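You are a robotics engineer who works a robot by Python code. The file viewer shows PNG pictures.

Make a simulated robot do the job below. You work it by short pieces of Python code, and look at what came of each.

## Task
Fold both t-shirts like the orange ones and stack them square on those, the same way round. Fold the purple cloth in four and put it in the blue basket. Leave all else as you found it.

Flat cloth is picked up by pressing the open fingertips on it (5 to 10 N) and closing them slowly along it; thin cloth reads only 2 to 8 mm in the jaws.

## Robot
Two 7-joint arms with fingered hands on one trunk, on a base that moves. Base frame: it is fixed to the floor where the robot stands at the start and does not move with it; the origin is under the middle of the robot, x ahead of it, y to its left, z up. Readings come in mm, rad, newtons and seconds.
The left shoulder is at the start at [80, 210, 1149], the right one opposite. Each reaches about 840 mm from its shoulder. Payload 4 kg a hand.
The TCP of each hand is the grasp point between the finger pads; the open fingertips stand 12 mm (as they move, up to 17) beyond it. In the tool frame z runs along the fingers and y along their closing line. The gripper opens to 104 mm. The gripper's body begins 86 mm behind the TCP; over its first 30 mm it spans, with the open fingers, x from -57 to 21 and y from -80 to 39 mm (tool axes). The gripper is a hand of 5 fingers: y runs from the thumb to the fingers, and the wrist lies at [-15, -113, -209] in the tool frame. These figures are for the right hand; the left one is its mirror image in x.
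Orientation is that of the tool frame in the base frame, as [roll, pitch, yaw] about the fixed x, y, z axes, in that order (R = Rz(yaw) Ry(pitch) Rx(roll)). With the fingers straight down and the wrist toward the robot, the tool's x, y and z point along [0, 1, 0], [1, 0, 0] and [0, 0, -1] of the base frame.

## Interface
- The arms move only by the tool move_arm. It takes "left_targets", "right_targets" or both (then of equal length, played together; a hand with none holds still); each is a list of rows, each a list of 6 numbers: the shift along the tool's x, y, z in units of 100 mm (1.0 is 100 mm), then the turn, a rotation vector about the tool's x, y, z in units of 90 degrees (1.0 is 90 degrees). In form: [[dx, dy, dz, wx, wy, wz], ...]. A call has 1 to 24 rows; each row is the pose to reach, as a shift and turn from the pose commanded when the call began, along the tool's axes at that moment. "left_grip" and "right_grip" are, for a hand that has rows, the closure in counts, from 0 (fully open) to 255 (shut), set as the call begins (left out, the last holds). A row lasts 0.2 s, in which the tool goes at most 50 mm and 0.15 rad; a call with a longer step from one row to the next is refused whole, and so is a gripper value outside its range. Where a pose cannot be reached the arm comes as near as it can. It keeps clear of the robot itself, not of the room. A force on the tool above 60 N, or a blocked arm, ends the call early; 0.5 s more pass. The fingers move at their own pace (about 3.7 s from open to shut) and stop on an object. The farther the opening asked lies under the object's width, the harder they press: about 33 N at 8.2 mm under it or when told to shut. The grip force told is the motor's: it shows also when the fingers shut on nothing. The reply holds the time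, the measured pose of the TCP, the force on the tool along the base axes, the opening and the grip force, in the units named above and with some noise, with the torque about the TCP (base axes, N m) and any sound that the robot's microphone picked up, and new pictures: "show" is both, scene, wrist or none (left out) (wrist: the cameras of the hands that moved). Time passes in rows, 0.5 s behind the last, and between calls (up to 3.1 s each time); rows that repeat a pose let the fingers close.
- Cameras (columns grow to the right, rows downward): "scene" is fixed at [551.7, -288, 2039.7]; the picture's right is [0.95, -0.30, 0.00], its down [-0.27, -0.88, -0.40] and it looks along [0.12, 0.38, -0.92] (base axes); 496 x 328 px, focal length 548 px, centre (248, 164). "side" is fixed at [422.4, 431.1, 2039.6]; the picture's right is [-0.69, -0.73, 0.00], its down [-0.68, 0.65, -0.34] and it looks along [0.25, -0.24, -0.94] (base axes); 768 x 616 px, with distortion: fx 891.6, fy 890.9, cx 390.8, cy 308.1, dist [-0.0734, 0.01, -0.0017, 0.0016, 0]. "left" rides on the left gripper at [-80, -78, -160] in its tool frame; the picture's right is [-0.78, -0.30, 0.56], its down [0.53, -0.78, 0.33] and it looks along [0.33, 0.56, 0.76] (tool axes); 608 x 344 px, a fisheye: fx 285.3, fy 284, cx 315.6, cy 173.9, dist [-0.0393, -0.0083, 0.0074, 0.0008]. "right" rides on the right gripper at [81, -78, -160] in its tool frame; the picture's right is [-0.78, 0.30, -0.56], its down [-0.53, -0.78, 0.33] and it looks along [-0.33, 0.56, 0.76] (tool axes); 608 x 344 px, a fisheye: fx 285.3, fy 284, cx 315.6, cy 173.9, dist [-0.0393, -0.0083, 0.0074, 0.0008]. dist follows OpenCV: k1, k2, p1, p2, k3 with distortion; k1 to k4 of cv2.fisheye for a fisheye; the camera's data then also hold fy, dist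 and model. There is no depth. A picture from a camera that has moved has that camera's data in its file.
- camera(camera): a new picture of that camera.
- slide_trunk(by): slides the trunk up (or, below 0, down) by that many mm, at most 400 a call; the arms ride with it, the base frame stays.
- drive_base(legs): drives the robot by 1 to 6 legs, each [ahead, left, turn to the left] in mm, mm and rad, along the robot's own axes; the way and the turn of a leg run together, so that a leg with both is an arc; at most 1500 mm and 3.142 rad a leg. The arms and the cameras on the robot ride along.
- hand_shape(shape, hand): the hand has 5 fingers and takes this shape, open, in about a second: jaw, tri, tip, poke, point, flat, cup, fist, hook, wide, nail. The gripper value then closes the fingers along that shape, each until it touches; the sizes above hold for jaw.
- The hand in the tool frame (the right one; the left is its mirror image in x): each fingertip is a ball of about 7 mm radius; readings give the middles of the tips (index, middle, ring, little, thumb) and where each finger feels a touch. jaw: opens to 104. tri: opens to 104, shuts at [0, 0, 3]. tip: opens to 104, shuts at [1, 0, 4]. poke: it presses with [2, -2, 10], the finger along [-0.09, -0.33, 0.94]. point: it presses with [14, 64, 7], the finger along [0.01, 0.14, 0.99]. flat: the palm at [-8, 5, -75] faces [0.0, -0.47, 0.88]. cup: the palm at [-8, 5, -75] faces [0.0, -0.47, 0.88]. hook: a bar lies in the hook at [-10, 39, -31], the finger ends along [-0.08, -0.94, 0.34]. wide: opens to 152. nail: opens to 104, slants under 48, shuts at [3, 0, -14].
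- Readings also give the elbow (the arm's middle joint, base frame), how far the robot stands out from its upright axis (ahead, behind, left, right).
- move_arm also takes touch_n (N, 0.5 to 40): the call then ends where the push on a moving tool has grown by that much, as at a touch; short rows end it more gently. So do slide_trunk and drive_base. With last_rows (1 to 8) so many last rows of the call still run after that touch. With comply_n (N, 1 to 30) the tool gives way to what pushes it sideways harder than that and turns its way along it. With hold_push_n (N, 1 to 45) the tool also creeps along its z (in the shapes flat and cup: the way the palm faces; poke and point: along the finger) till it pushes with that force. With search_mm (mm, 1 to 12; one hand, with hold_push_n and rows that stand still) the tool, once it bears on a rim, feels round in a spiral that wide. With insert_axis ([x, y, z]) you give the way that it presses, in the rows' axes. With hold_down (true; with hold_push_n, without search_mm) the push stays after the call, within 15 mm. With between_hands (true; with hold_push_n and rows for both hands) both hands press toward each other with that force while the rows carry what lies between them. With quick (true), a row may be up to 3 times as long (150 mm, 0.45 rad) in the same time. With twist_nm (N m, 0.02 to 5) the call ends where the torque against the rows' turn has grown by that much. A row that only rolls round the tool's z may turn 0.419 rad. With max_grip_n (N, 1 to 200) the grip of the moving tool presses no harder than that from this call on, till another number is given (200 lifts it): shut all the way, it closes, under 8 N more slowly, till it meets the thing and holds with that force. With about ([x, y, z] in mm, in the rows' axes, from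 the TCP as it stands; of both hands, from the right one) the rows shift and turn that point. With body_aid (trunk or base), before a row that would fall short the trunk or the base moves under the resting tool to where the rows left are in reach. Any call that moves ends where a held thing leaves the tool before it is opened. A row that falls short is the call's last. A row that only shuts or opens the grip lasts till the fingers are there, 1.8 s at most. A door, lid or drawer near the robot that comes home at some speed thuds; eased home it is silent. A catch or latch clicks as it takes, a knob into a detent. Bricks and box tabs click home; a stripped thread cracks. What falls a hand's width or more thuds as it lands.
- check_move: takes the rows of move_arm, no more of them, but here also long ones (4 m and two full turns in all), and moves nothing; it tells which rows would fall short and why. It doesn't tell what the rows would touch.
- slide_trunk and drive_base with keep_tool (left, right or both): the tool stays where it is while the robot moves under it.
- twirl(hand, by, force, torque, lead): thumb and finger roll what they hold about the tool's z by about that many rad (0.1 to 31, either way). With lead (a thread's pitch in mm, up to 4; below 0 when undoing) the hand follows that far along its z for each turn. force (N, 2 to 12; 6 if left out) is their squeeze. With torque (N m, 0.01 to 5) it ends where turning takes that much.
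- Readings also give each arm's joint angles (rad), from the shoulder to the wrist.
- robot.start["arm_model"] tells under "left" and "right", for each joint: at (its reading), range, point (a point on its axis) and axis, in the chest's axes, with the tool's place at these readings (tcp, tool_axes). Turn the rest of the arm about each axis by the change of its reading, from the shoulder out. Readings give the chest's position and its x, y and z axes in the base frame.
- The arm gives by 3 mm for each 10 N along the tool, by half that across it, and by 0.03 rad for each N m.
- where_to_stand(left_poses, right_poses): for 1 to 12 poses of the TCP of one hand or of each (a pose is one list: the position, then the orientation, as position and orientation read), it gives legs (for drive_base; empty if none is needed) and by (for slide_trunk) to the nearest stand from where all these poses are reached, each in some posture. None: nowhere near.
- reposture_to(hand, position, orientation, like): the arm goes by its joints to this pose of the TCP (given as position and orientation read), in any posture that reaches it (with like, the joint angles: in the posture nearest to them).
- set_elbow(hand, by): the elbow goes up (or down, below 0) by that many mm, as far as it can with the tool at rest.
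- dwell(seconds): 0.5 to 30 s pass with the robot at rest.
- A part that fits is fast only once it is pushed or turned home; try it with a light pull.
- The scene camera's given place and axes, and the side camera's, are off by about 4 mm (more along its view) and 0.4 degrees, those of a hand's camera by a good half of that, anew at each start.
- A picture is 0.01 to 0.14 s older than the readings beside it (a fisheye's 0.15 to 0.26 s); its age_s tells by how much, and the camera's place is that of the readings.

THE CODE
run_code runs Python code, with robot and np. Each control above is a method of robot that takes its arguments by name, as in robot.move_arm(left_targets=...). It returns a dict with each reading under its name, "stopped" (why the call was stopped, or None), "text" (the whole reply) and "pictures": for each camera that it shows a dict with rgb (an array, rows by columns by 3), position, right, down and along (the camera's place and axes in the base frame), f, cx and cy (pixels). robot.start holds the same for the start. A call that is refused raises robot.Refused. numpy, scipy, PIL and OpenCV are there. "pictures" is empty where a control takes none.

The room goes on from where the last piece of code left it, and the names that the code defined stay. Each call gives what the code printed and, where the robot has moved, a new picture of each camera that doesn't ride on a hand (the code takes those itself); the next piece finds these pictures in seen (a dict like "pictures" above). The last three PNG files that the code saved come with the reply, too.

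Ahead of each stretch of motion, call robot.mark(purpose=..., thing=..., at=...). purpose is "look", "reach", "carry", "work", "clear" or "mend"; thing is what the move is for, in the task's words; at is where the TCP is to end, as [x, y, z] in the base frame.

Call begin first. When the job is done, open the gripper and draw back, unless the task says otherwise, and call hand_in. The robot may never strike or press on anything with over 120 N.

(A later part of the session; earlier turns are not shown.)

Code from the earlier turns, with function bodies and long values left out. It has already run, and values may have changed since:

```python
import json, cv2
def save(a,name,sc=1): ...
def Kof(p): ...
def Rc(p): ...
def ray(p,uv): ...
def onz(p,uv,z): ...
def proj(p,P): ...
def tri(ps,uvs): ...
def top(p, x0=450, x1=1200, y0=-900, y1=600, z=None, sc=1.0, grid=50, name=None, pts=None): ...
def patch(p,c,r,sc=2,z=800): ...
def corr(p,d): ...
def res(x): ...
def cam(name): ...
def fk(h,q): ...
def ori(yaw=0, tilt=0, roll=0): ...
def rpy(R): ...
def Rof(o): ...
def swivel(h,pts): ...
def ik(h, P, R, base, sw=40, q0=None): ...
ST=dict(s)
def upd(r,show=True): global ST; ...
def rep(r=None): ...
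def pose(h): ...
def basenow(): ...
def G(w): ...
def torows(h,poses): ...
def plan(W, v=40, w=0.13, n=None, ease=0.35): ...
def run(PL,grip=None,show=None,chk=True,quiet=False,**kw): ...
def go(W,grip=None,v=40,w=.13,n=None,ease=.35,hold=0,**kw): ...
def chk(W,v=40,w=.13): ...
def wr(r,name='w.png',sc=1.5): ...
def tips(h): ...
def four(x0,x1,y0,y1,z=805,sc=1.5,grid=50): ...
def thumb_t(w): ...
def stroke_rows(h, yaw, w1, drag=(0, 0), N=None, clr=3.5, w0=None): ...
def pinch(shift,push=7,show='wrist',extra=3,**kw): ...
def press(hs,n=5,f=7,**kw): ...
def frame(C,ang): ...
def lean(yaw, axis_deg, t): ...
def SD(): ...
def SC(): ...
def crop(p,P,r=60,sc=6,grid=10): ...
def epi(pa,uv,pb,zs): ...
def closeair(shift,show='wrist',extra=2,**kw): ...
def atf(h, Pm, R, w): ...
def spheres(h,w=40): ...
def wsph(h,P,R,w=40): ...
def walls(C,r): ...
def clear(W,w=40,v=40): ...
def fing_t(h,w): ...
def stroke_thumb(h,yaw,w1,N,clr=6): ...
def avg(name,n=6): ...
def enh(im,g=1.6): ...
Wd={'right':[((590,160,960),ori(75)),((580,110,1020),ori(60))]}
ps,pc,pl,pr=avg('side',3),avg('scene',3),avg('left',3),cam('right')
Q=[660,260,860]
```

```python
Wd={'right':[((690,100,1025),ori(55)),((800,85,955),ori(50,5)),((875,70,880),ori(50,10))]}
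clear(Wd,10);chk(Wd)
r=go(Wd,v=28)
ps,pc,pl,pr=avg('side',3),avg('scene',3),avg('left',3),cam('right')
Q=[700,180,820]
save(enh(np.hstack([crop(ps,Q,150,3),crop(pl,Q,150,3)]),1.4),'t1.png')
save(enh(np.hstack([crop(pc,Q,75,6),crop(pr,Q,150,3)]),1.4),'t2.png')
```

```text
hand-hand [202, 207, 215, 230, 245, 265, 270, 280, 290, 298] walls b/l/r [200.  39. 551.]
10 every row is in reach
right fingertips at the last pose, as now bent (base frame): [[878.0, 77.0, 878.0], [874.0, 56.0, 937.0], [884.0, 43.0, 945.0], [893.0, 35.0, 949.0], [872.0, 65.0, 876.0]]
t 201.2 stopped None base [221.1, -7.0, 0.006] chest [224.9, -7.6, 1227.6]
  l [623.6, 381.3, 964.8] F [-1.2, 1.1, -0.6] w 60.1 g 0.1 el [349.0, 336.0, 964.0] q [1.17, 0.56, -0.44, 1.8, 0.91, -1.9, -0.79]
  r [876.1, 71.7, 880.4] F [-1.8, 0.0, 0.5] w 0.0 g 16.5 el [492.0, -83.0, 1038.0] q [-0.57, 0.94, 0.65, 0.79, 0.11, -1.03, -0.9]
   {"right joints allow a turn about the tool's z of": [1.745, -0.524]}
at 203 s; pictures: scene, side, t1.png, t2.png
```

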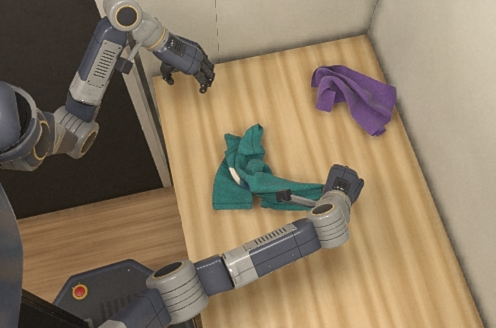

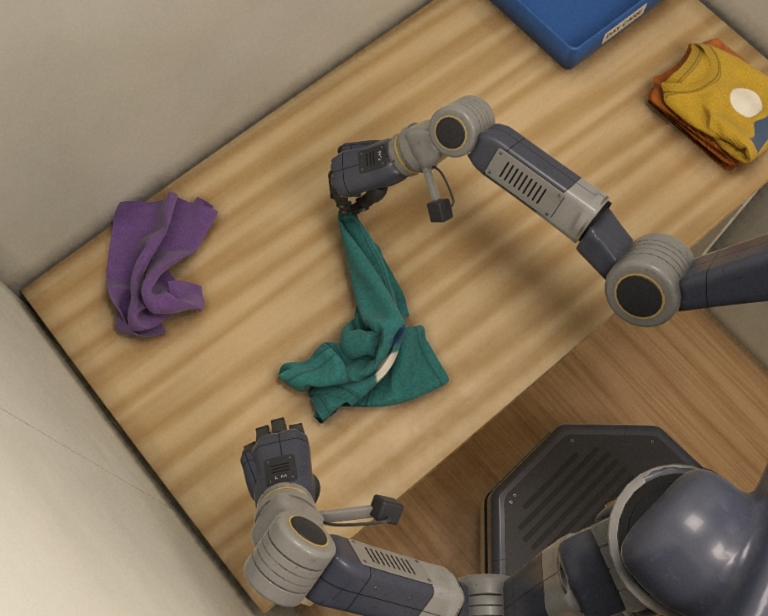

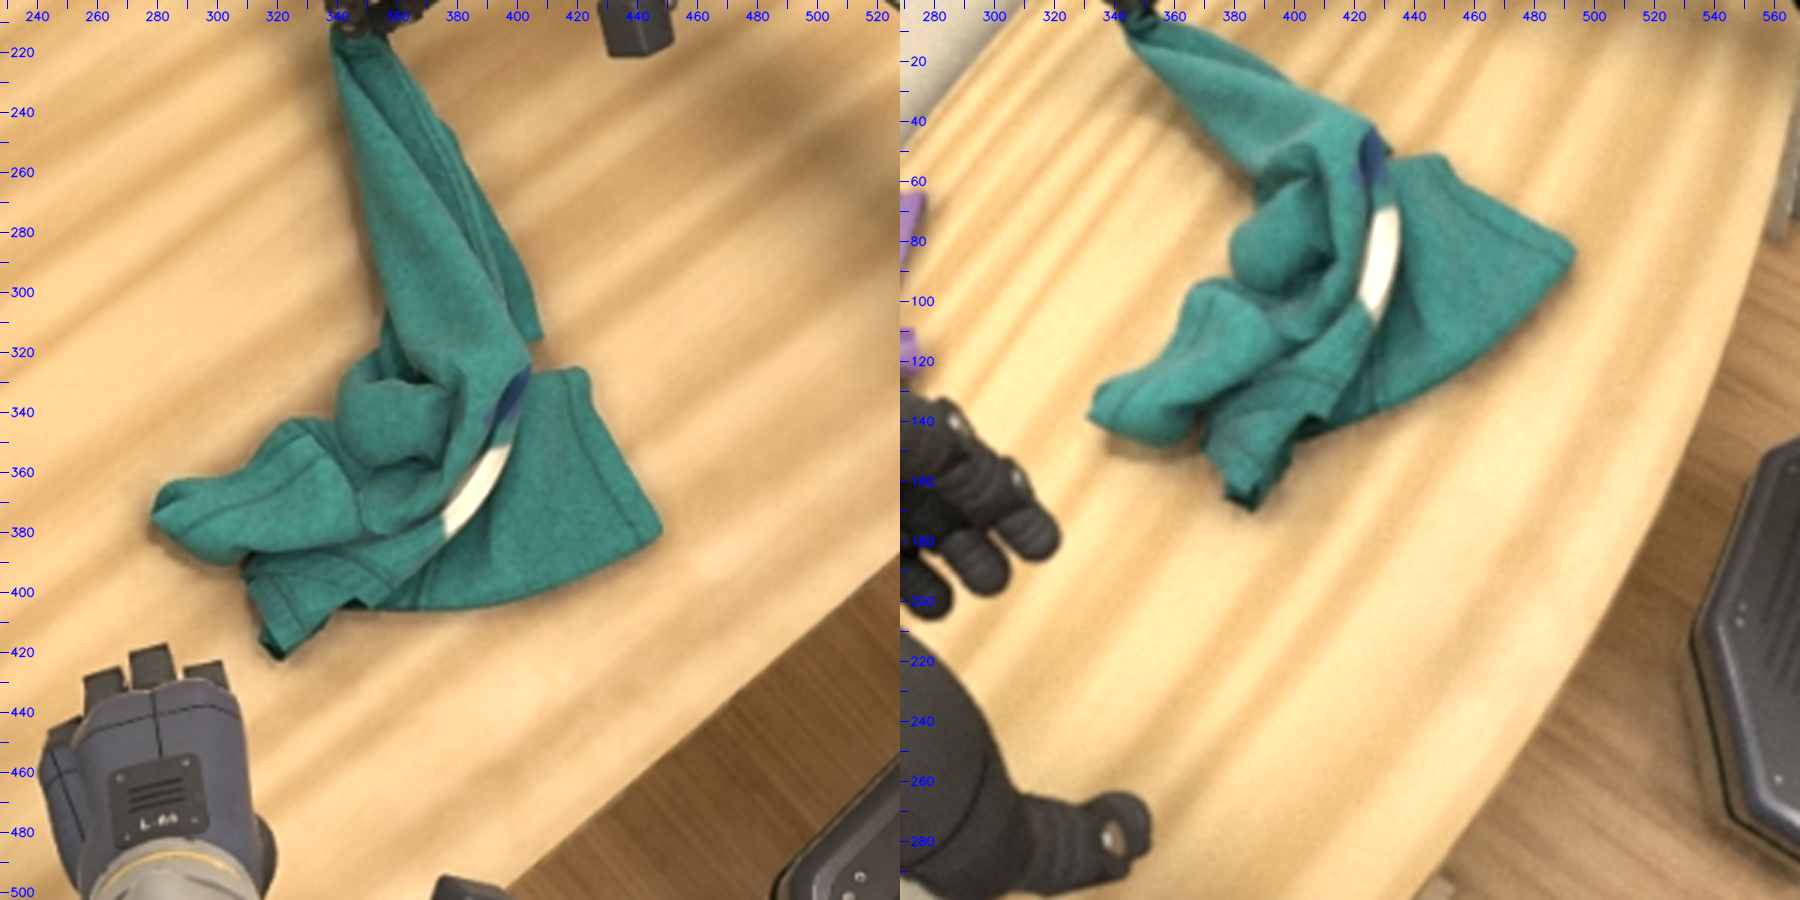

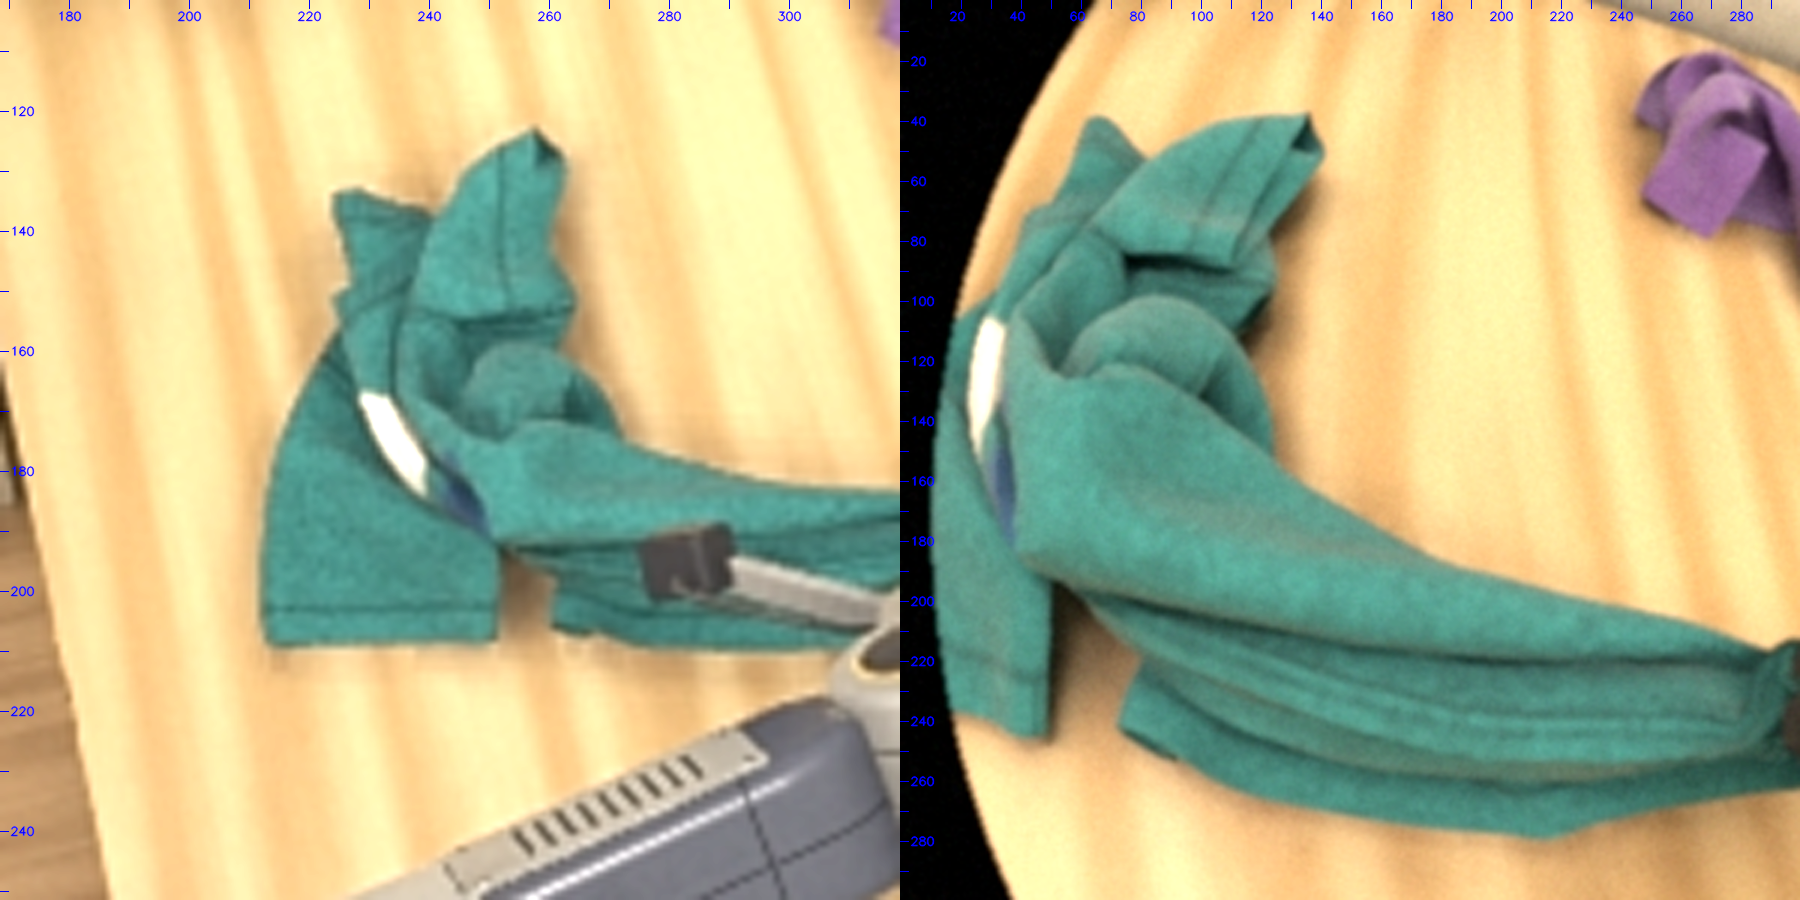

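```python
pr=avg('right',5)
print(tri([ps,pr,pc],[(408.5,315),(73,241),(260.5,206)]))
ims=[top(p,660,900,20,180,z=806,sc=3.6,grid=20) for p in (pr,ps,pc)]
save(enh(np.hstack(ims),1.5),'t1.png')
save(enh(cv2.resize(pr['rgb'][190:300,40:320],None,fx=6,fy=6,interpolation=cv2.INTER_CUBIC),1.8),'t2.png')
```

```text
(array([716.14 , 104.751, 806.729]), [0.24861272135967666, 0.42690966104971895, 0.26210523294363874])
at 204 s; pictures: t1.png, t2.png
```

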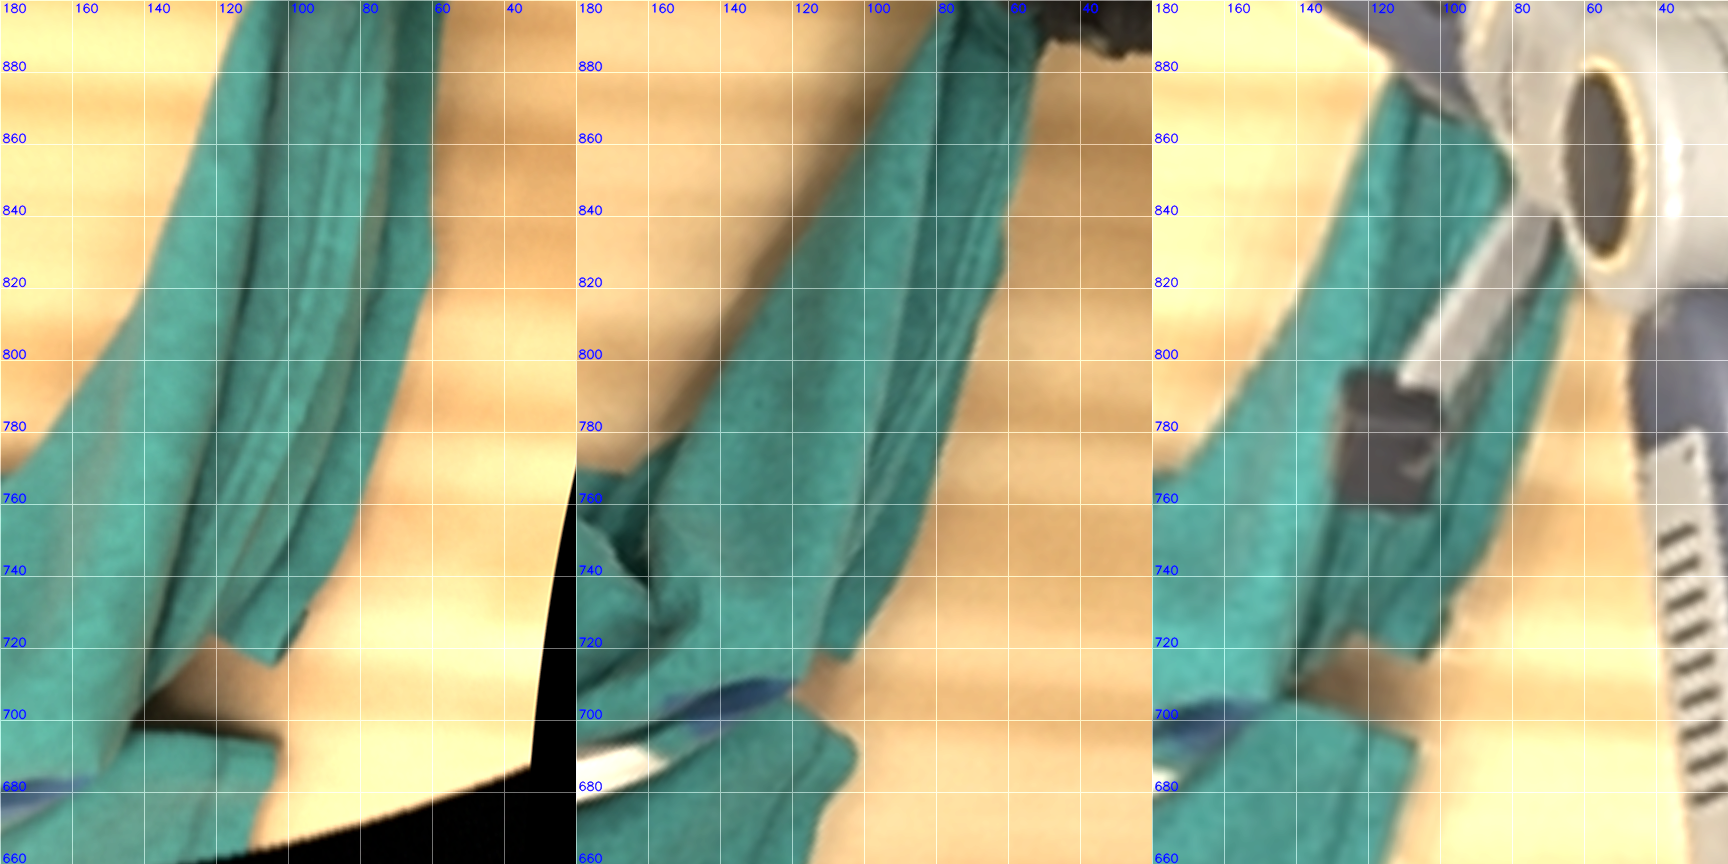

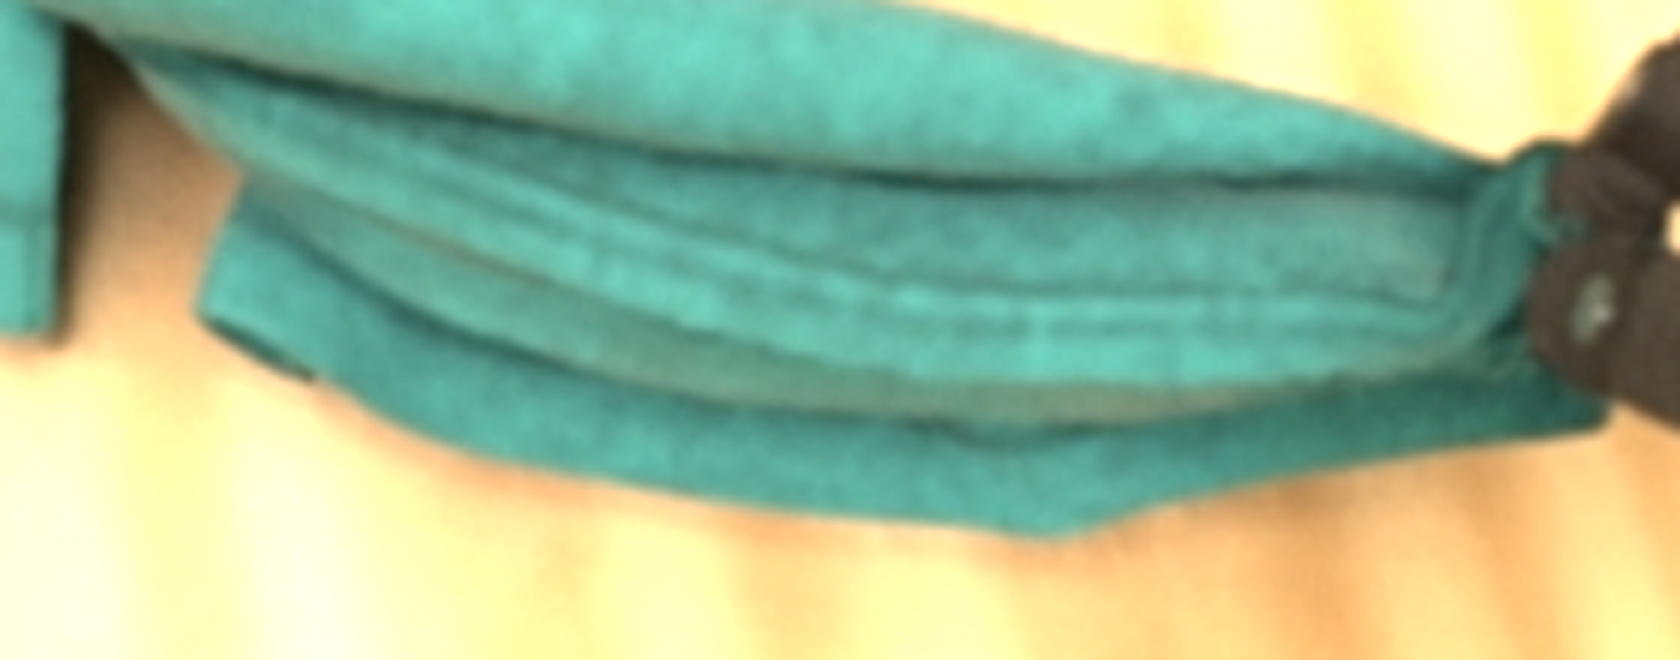

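```python
robot.mark(purpose='reach',thing='teal t-shirt second hem corner',at=[742,99,814])
upd(robot.hand_shape(shape='tip',hand='left'),False)
Wd={'left':[((680,230,930),ori(-30,3)),((738,102,865),ori(-28,3))]}
clear(Wd,50);chk(Wd)
r=go(Wd,grip={'left':30},v=30)
pl=avg('left',4)
save(enh(crop(pl,[725,105,806],60,8),1.7),'t1.png')
save(enh(top(pl,680,800,50,170,z=806,sc=6,grid=10,pts=[(723,109),(762,88)]),1.6),'t2.png')
```

```text
hand-hand [260, 222, 181, 141, 106, 72, 50, 43] walls b/l/r [190.  67. 552.]
8 every row is in reach
left fingertips at the last pose, as now bent (base frame): [[788.0, 75.0, 865.0], [737.0, 112.0, 912.0], [740.0, 129.0, 917.0], [746.0, 139.0, 924.0], [685.0, 130.0, 860.0]]
t 207.6 stopped None base [221.1, -7.0, 0.006] chest [225.2, -8.4, 1228.4]
  l [737.6, 101.2, 865.2] F [-1.1, 2.5, 0.6] w 30.2 g 0.0 el [375.0, 261.0, 943.0] q [0.53, 0.37, -0.78, 1.69, 0.4, -1.25, -0.18]
  r [875.8, 71.5, 880.4] F [-1.4, 0.0, 0.6] w 0.0 g 16.2 el [491.0, -82.0, 1039.0] q [-0.57, 0.94, 0.65, 0.79, 0.1, -1.03, -0.9]
   {"left joints allow a turn about the tool's z of": [2.967, -1.571]}
at 208 s; pictures: scene, side, t1.png, t2.png
```

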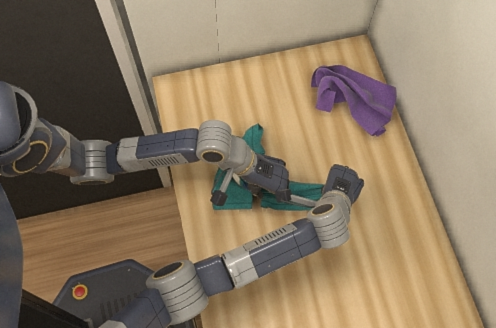

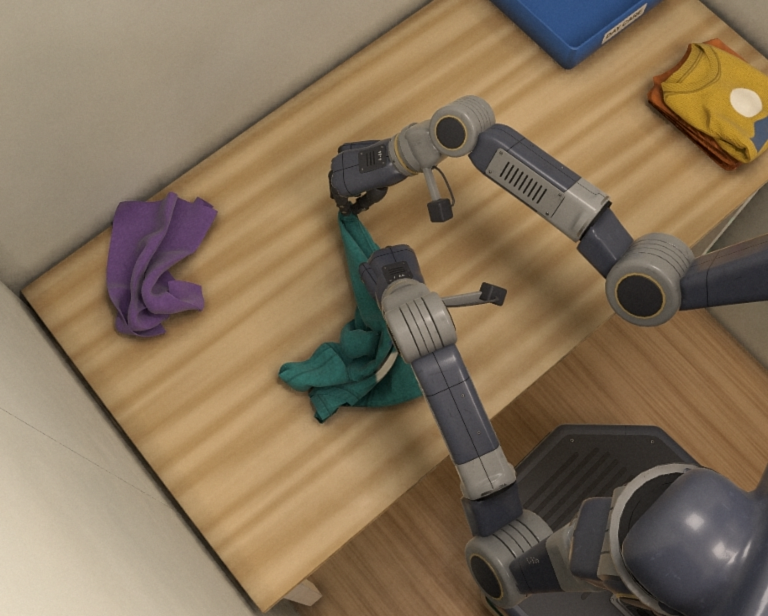

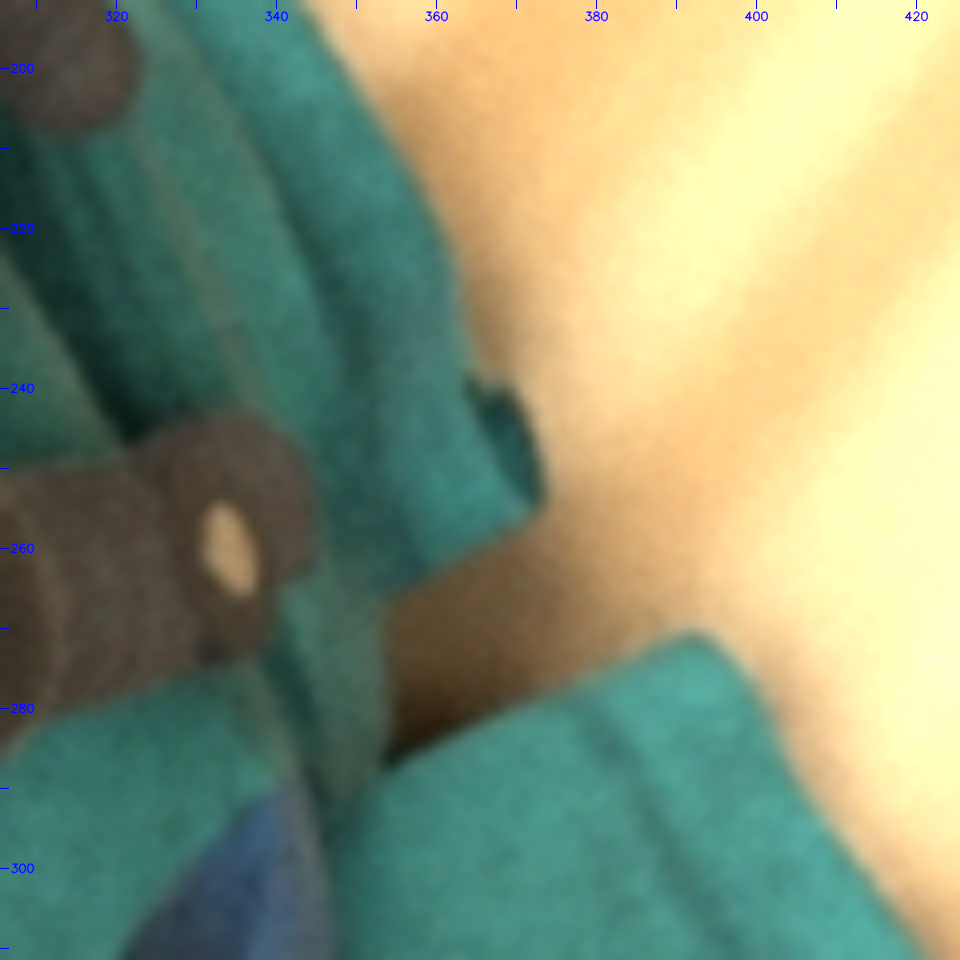

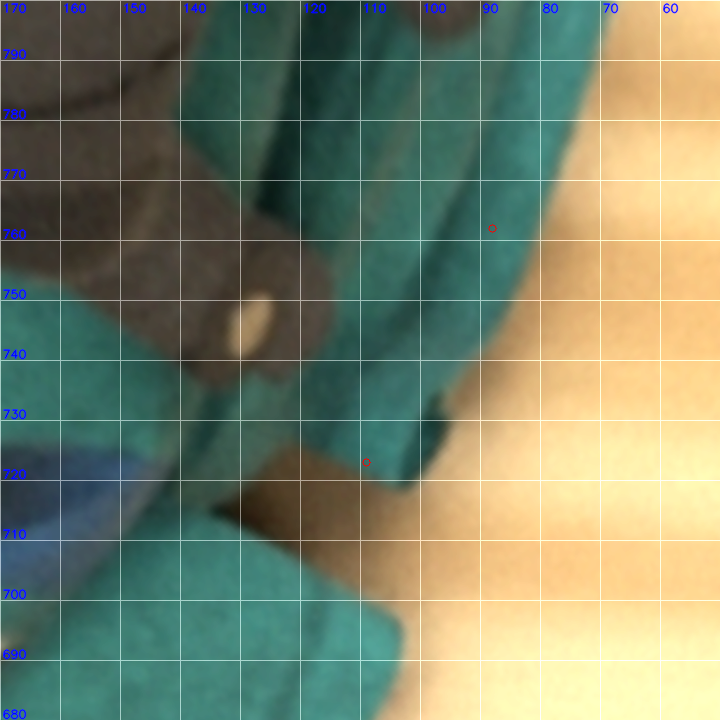

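```python
r=go({'left':[((741,92,840),ori(-27,1)),((744,96,818),ori(-27,0))]},v=16)
r=press(['left'],n=6,f=7,show='wrist');a=r['pictures']['left']['rgb']
r=pinch({'left':0},push=7,max_grip_n=16);b=r['pictures']['left']['rgb'];print(ST['left_fingertips'])
save(enh(np.hstack([a[130:330,220:450],b[130:330,220:450]]),1.6),'w.png',3.5)
```

```text
t 208.8 stopped None base [221.1, -7.0, 0.006] chest [225.5, -8.5, 1228.4]
  l [745.3, 96.5, 817.7] F [-1.2, 0.5, 1.4] w 30.2 g 0.1 el [375.0, 256.0, 942.0] q [0.49, 0.36, -0.79, 1.54, 0.35, -1.15, -0.16]
  r [876.1, 71.4, 880.2] F [-1.3, -0.1, 0.5] w 0.0 g 16.1 el [492.0, -82.0, 1039.0] q [-0.57, 0.94, 0.65, 0.79, 0.1, -1.03, -0.9]
   {"left joints allow a turn about the tool's z of": [2.269, -1.571]}
t 210.4 stopped None base [221.1, -7.0, 0.006] chest [224.5, -8.7, 1228.5]
  l [744.8, 96.3, 812.7] F [-0.9, 1.1, 5.8] w 30.6 g 0.0 el [373.0, 255.0, 942.0] q [0.49, 0.35, -0.79, 1.53, 0.35, -1.13, -0.16]
  r [875.5, 71.2, 880.4] F [-1.4, 0.0, 0.4] w 0.0 g 15.9 el [492.0, -83.0, 1039.0] q [-0.57, 0.94, 0.65, 0.78, 0.1, -1.03, -0.9]
   {"left joints allow a turn about the tool's z of": [2.269, -1.571]}
t 214.1 stopped None base [221.1, -7.0, 0.006] chest [224.4, -8.7, 1228.5]
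  l [745.0, 96.2, 813.4] F [-0.6, 0.8, 6.2] w 0.0 g 16.1 el [373.0, 255.0, 942.0] q [0.48, 0.35, -0.78, 1.53, 0.34, -1.13, -0.16]
  r [875.6, 71.3, 880.6] F [-1.4, -0.1, 0.4] w 0.0 g 15.8 el [492.0, -83.0, 1039.0] q [-0.57, 0.94, 0.65, 0.78, 0.1, -1.03, -0.9]
   {"left joints allow a turn about the tool's z of": [2.269, -1.571]}
[[-0.9, 6.6, 4.7], [8.5, -3.2, -58.9], [25.1, -5.2, -66.8], [36.6, -4.9, -69.9], [0.3, -8.9, 3.1]]
at 214 s; pictures: scene, side, w.png
```

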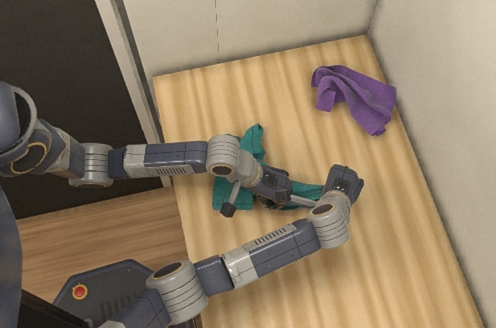

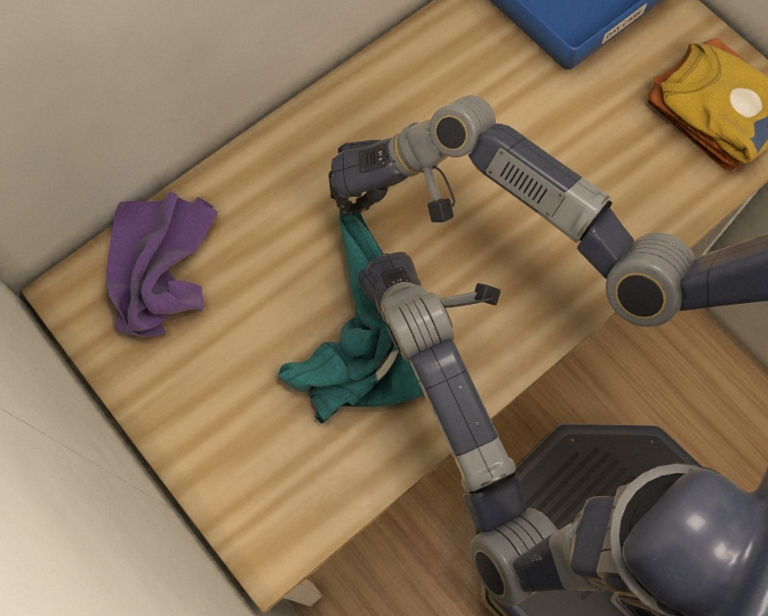

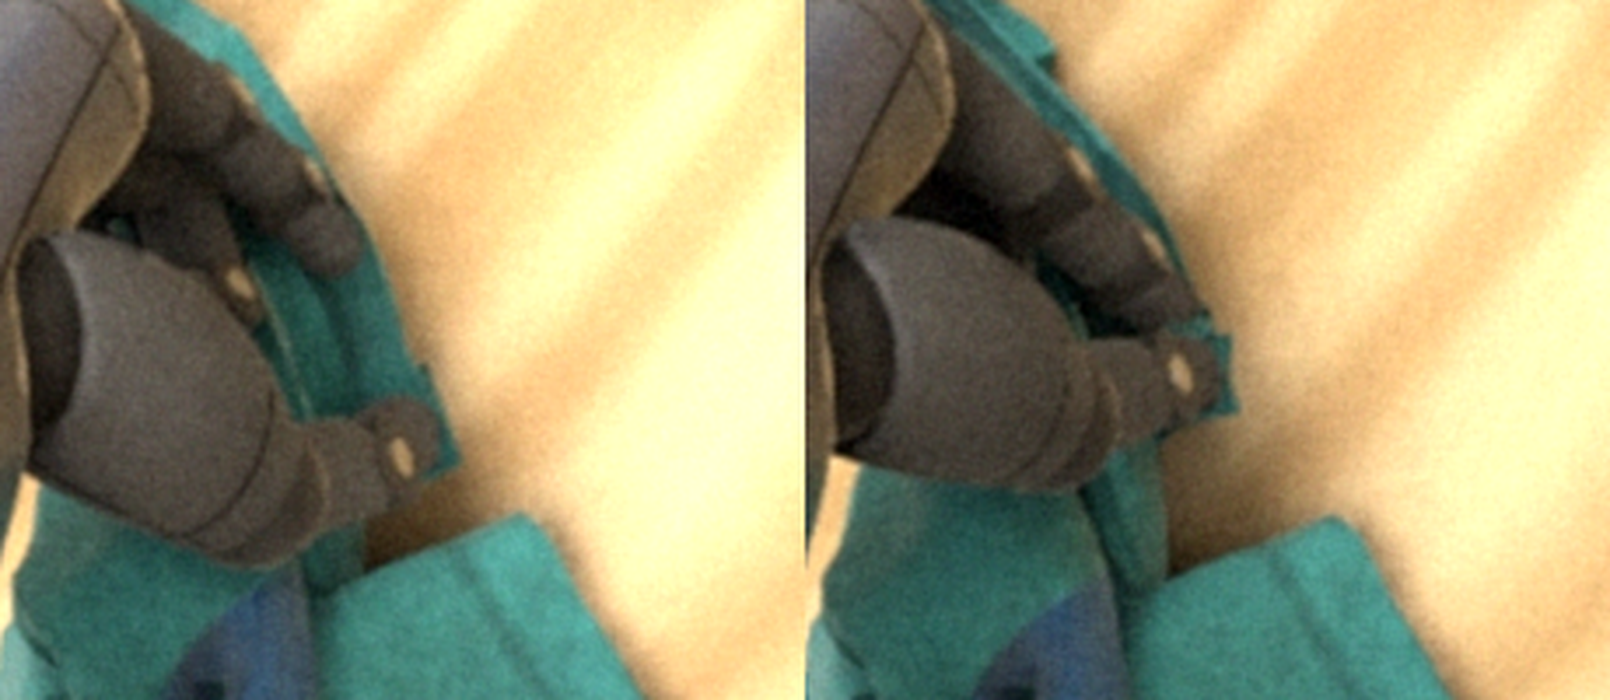

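```python
robot.mark(purpose='work',thing='teal t-shirt: lift by the hem and spread',at=[680,40,1200])
Wd={'left':[((735,80,860),ori(-30,4)),((685,50,1000),ori(-40,12))],'right':[((872,62,905),ori(50,10)),((850,40,1000),ori(50,12))]}
clear(Wd,10);chk(Wd)
r=go(Wd,v=30,show='wrist');wr(r)
```

```text
hand-hand [58, 57, 46, 36, 31, 30] walls b/l/r [201. 326. 514.]
6 every row is in reach
left fingertips at the last pose, as now bent (base frame): [[689.0, 45.0, 993.0], [679.0, 66.0, 1054.0], [687.0, 81.0, 1060.0], [694.0, 91.0, 1064.0], [679.0, 55.0, 991.0]]
right fingertips at the last pose, as now bent (base frame): [[853.0, 45.0, 997.0], [847.0, 23.0, 1056.0], [857.0, 10.0, 1063.0], [866.0, 2.0, 1067.0], [847.0, 33.0, 995.0]]
t 216.0 stopped None base [221.1, -7.0, 0.006] chest [225.1, -8.7, 1227.7]
  l [684.2, 49.8, 996.8] F [0.3, 2.0, 0.0] w 0.0 g 16.4 el [407.0, 267.0, 954.0] q [0.45, 0.48, -0.72, 2.04, 0.56, -1.52, -0.12]
  r [849.7, 39.3, 1000.2] F [-1.4, -0.4, 0.7] w 0.0 g 15.7 el [492.0, -71.0, 1047.0] q [-0.61, 0.98, 0.63, 1.18, 0.08, -1.4, -0.82]
   {"left joints allow a turn about the tool's z of": [3.491, -1.222], "right joints allow a turn about the tool's z of": [2.269, -1.047]}
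at 216 s; pictures: scene, side, w.png
```

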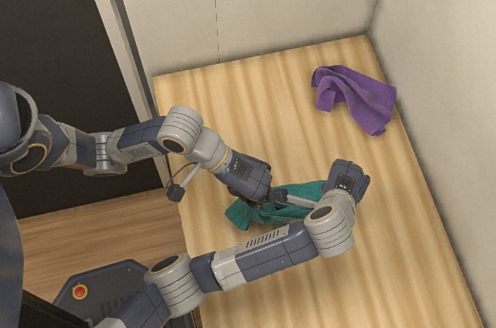

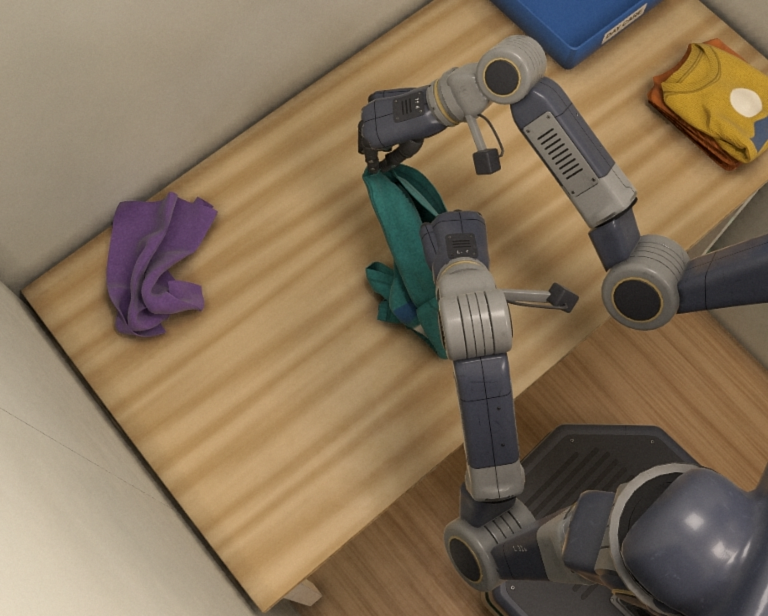

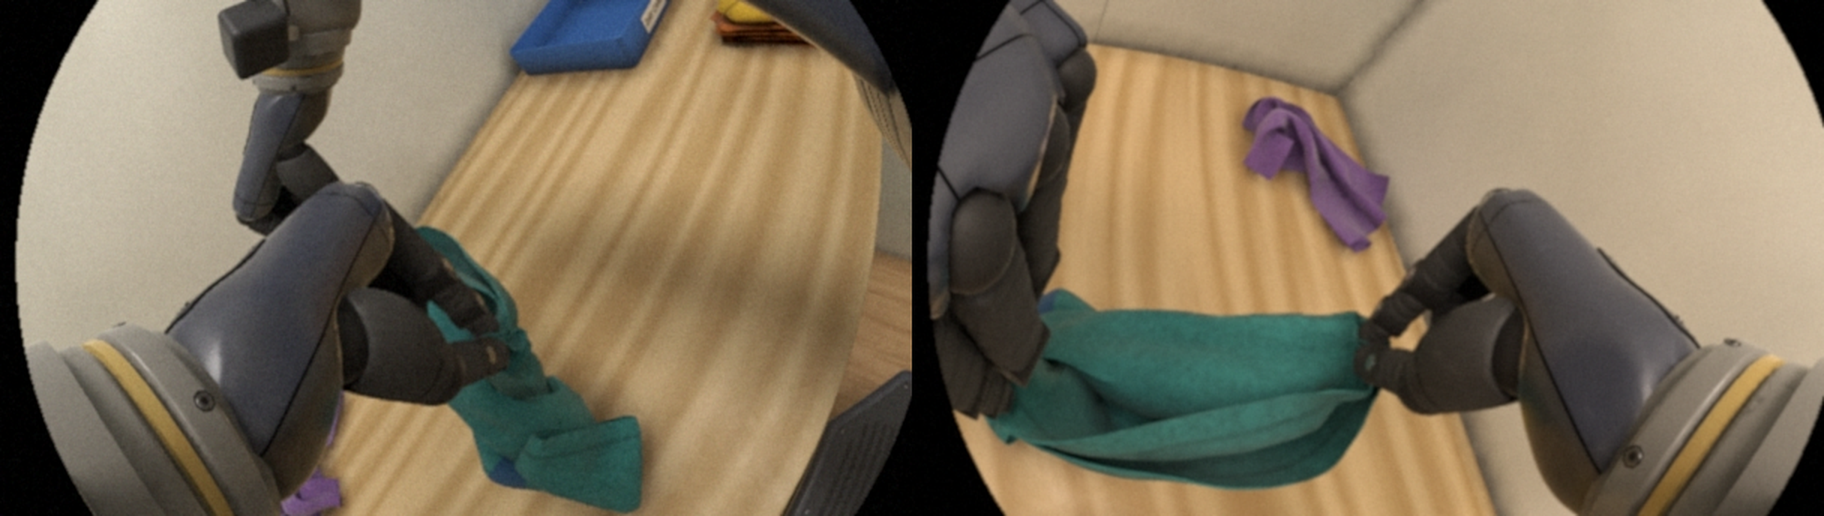

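```python
upd(robot.slide_trunk(by=225))
ps,pc,pl,pr=avg('side',3),avg('scene',3),cam('left'),cam('right')
Q=[770,45,1030]
save(enh(np.hstack([crop(ps,Q,150,3),crop(pc,Q,90,5)]),1.5),'t1.png')
save(enh(np.hstack([pl['rgb'],pr['rgb']]),1.4),'t2.png',1.5)
```

```text
t 220.5 stopped None base [221.1, -7.0, 0.006] chest [226.2, -8.4, 1453.1]
  l [685.2, 50.2, 1220.9] F [-0.3, 0.7, -0.2] w 0.0 g 16.3 el [406.0, 271.0, 1180.0] q [0.48, 0.48, -0.75, 2.04, 0.57, -1.51, -0.11]
  r [850.4, 40.3, 1224.1] F [-0.5, -0.3, -0.6] w 0.0 g 16.2 el [491.0, -71.0, 1272.0] q [-0.61, 0.98, 0.64, 1.18, 0.08, -1.4, -0.82]
at 222 s; pictures: scene, side, t1.png, t2.png
```

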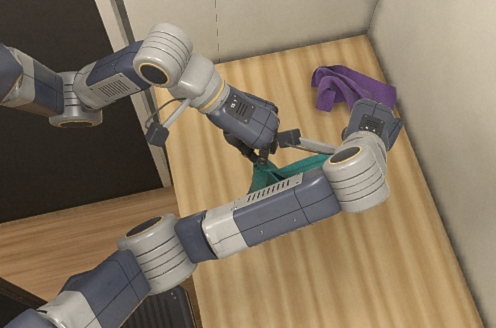

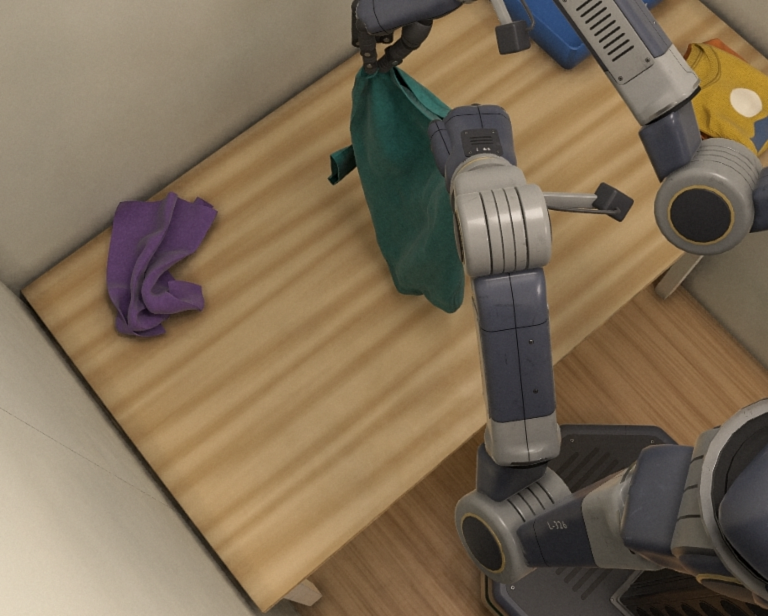

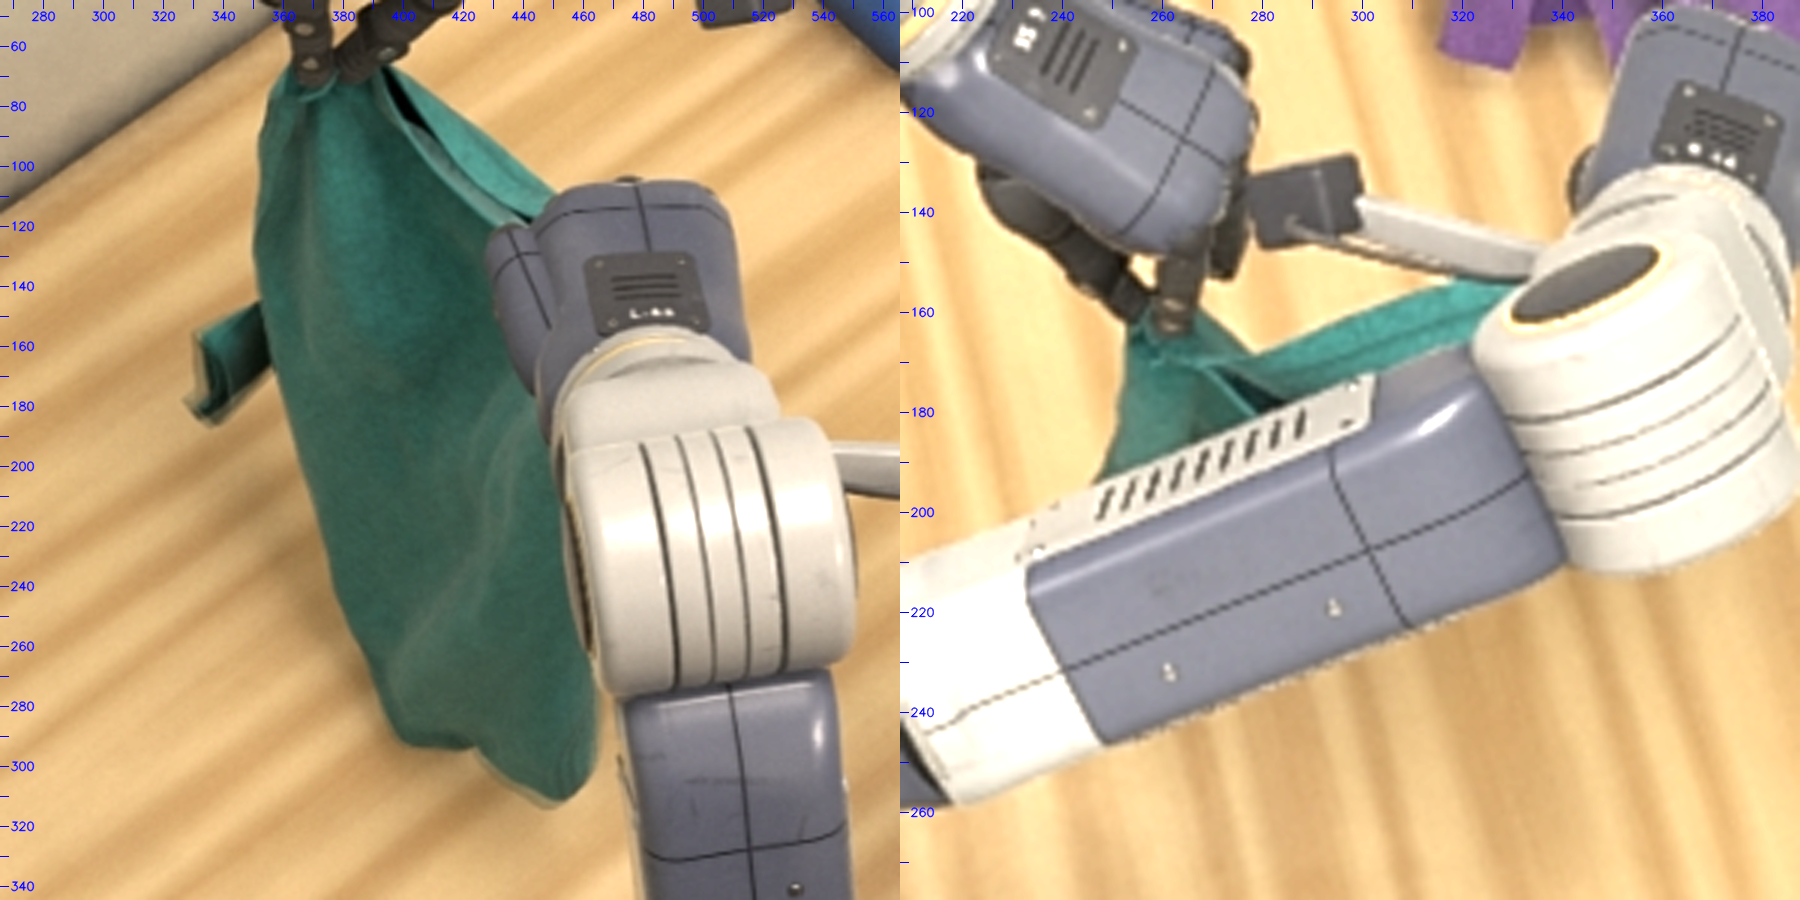

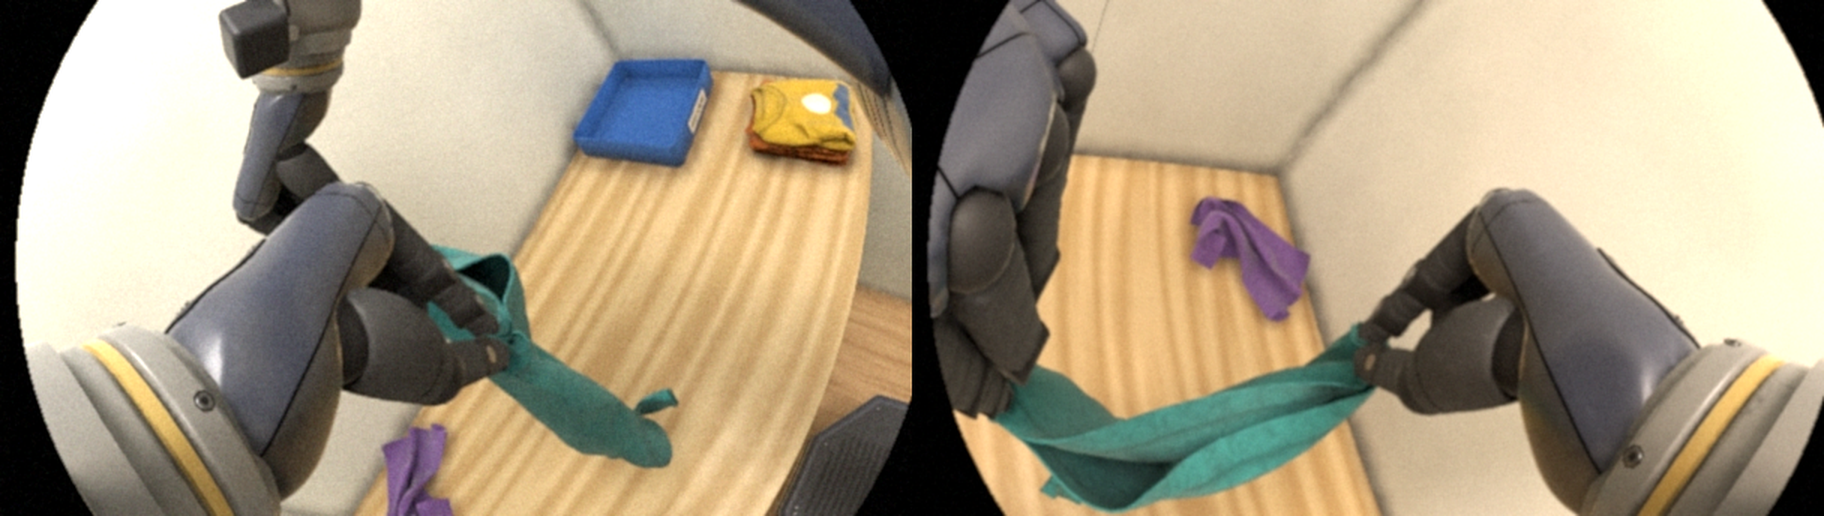

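```python
Pl,Rl=pose('left');Pr,Rr=pose('right')
r=go({'left':[(Pl+[-30,0,0],Rl)],'right':[(Pr+[30,0,0],Rr)]},v=6,ease=0,touch_n=5,show='wrist');wr(r);print(ST['left_fingertips'],ST['right_fingertips'])
```

```text
t 224.5 stopped None base [221.1, -7.0, 0.006] chest [225.9, -8.5, 1453.1]
  l [655.0, 50.3, 1221.6] F [1.0, 1.8, 0.3] w 0.0 g 15.9 el [384.0, 263.0, 1171.0] q [0.5, 0.4, -0.77, 2.15, 0.53, -1.56, -0.11]
  r [880.3, 40.3, 1224.6] F [-3.6, -2.3, 0.4] w 0.0 g 16.2 el [513.0, -77.0, 1292.0] q [-0.55, 1.06, 0.62, 1.0, 0.07, -1.34, -0.84]
   {"left joints allow a turn about the tool's z of": [3.665, -1.222], "right joints allow a turn about the tool's z of": [2.094, -0.873]}
[[-0.9, 6.6, 4.7], [8.5, -3.2, -58.9], [24.9, -4.1, -66.3], [36.6, -4.9, -69.9], [0.3, -8.9, 3.1]] [[1.2, 4.8, 3.6], [-9.3, -2.9, -57.6], [-25.0, -5.9, -66.1], [-37.1, -4.6, -69.9], [-2.4, -8.4, 3.8]]
at 225 s; pictures: scene, side, w.png
```

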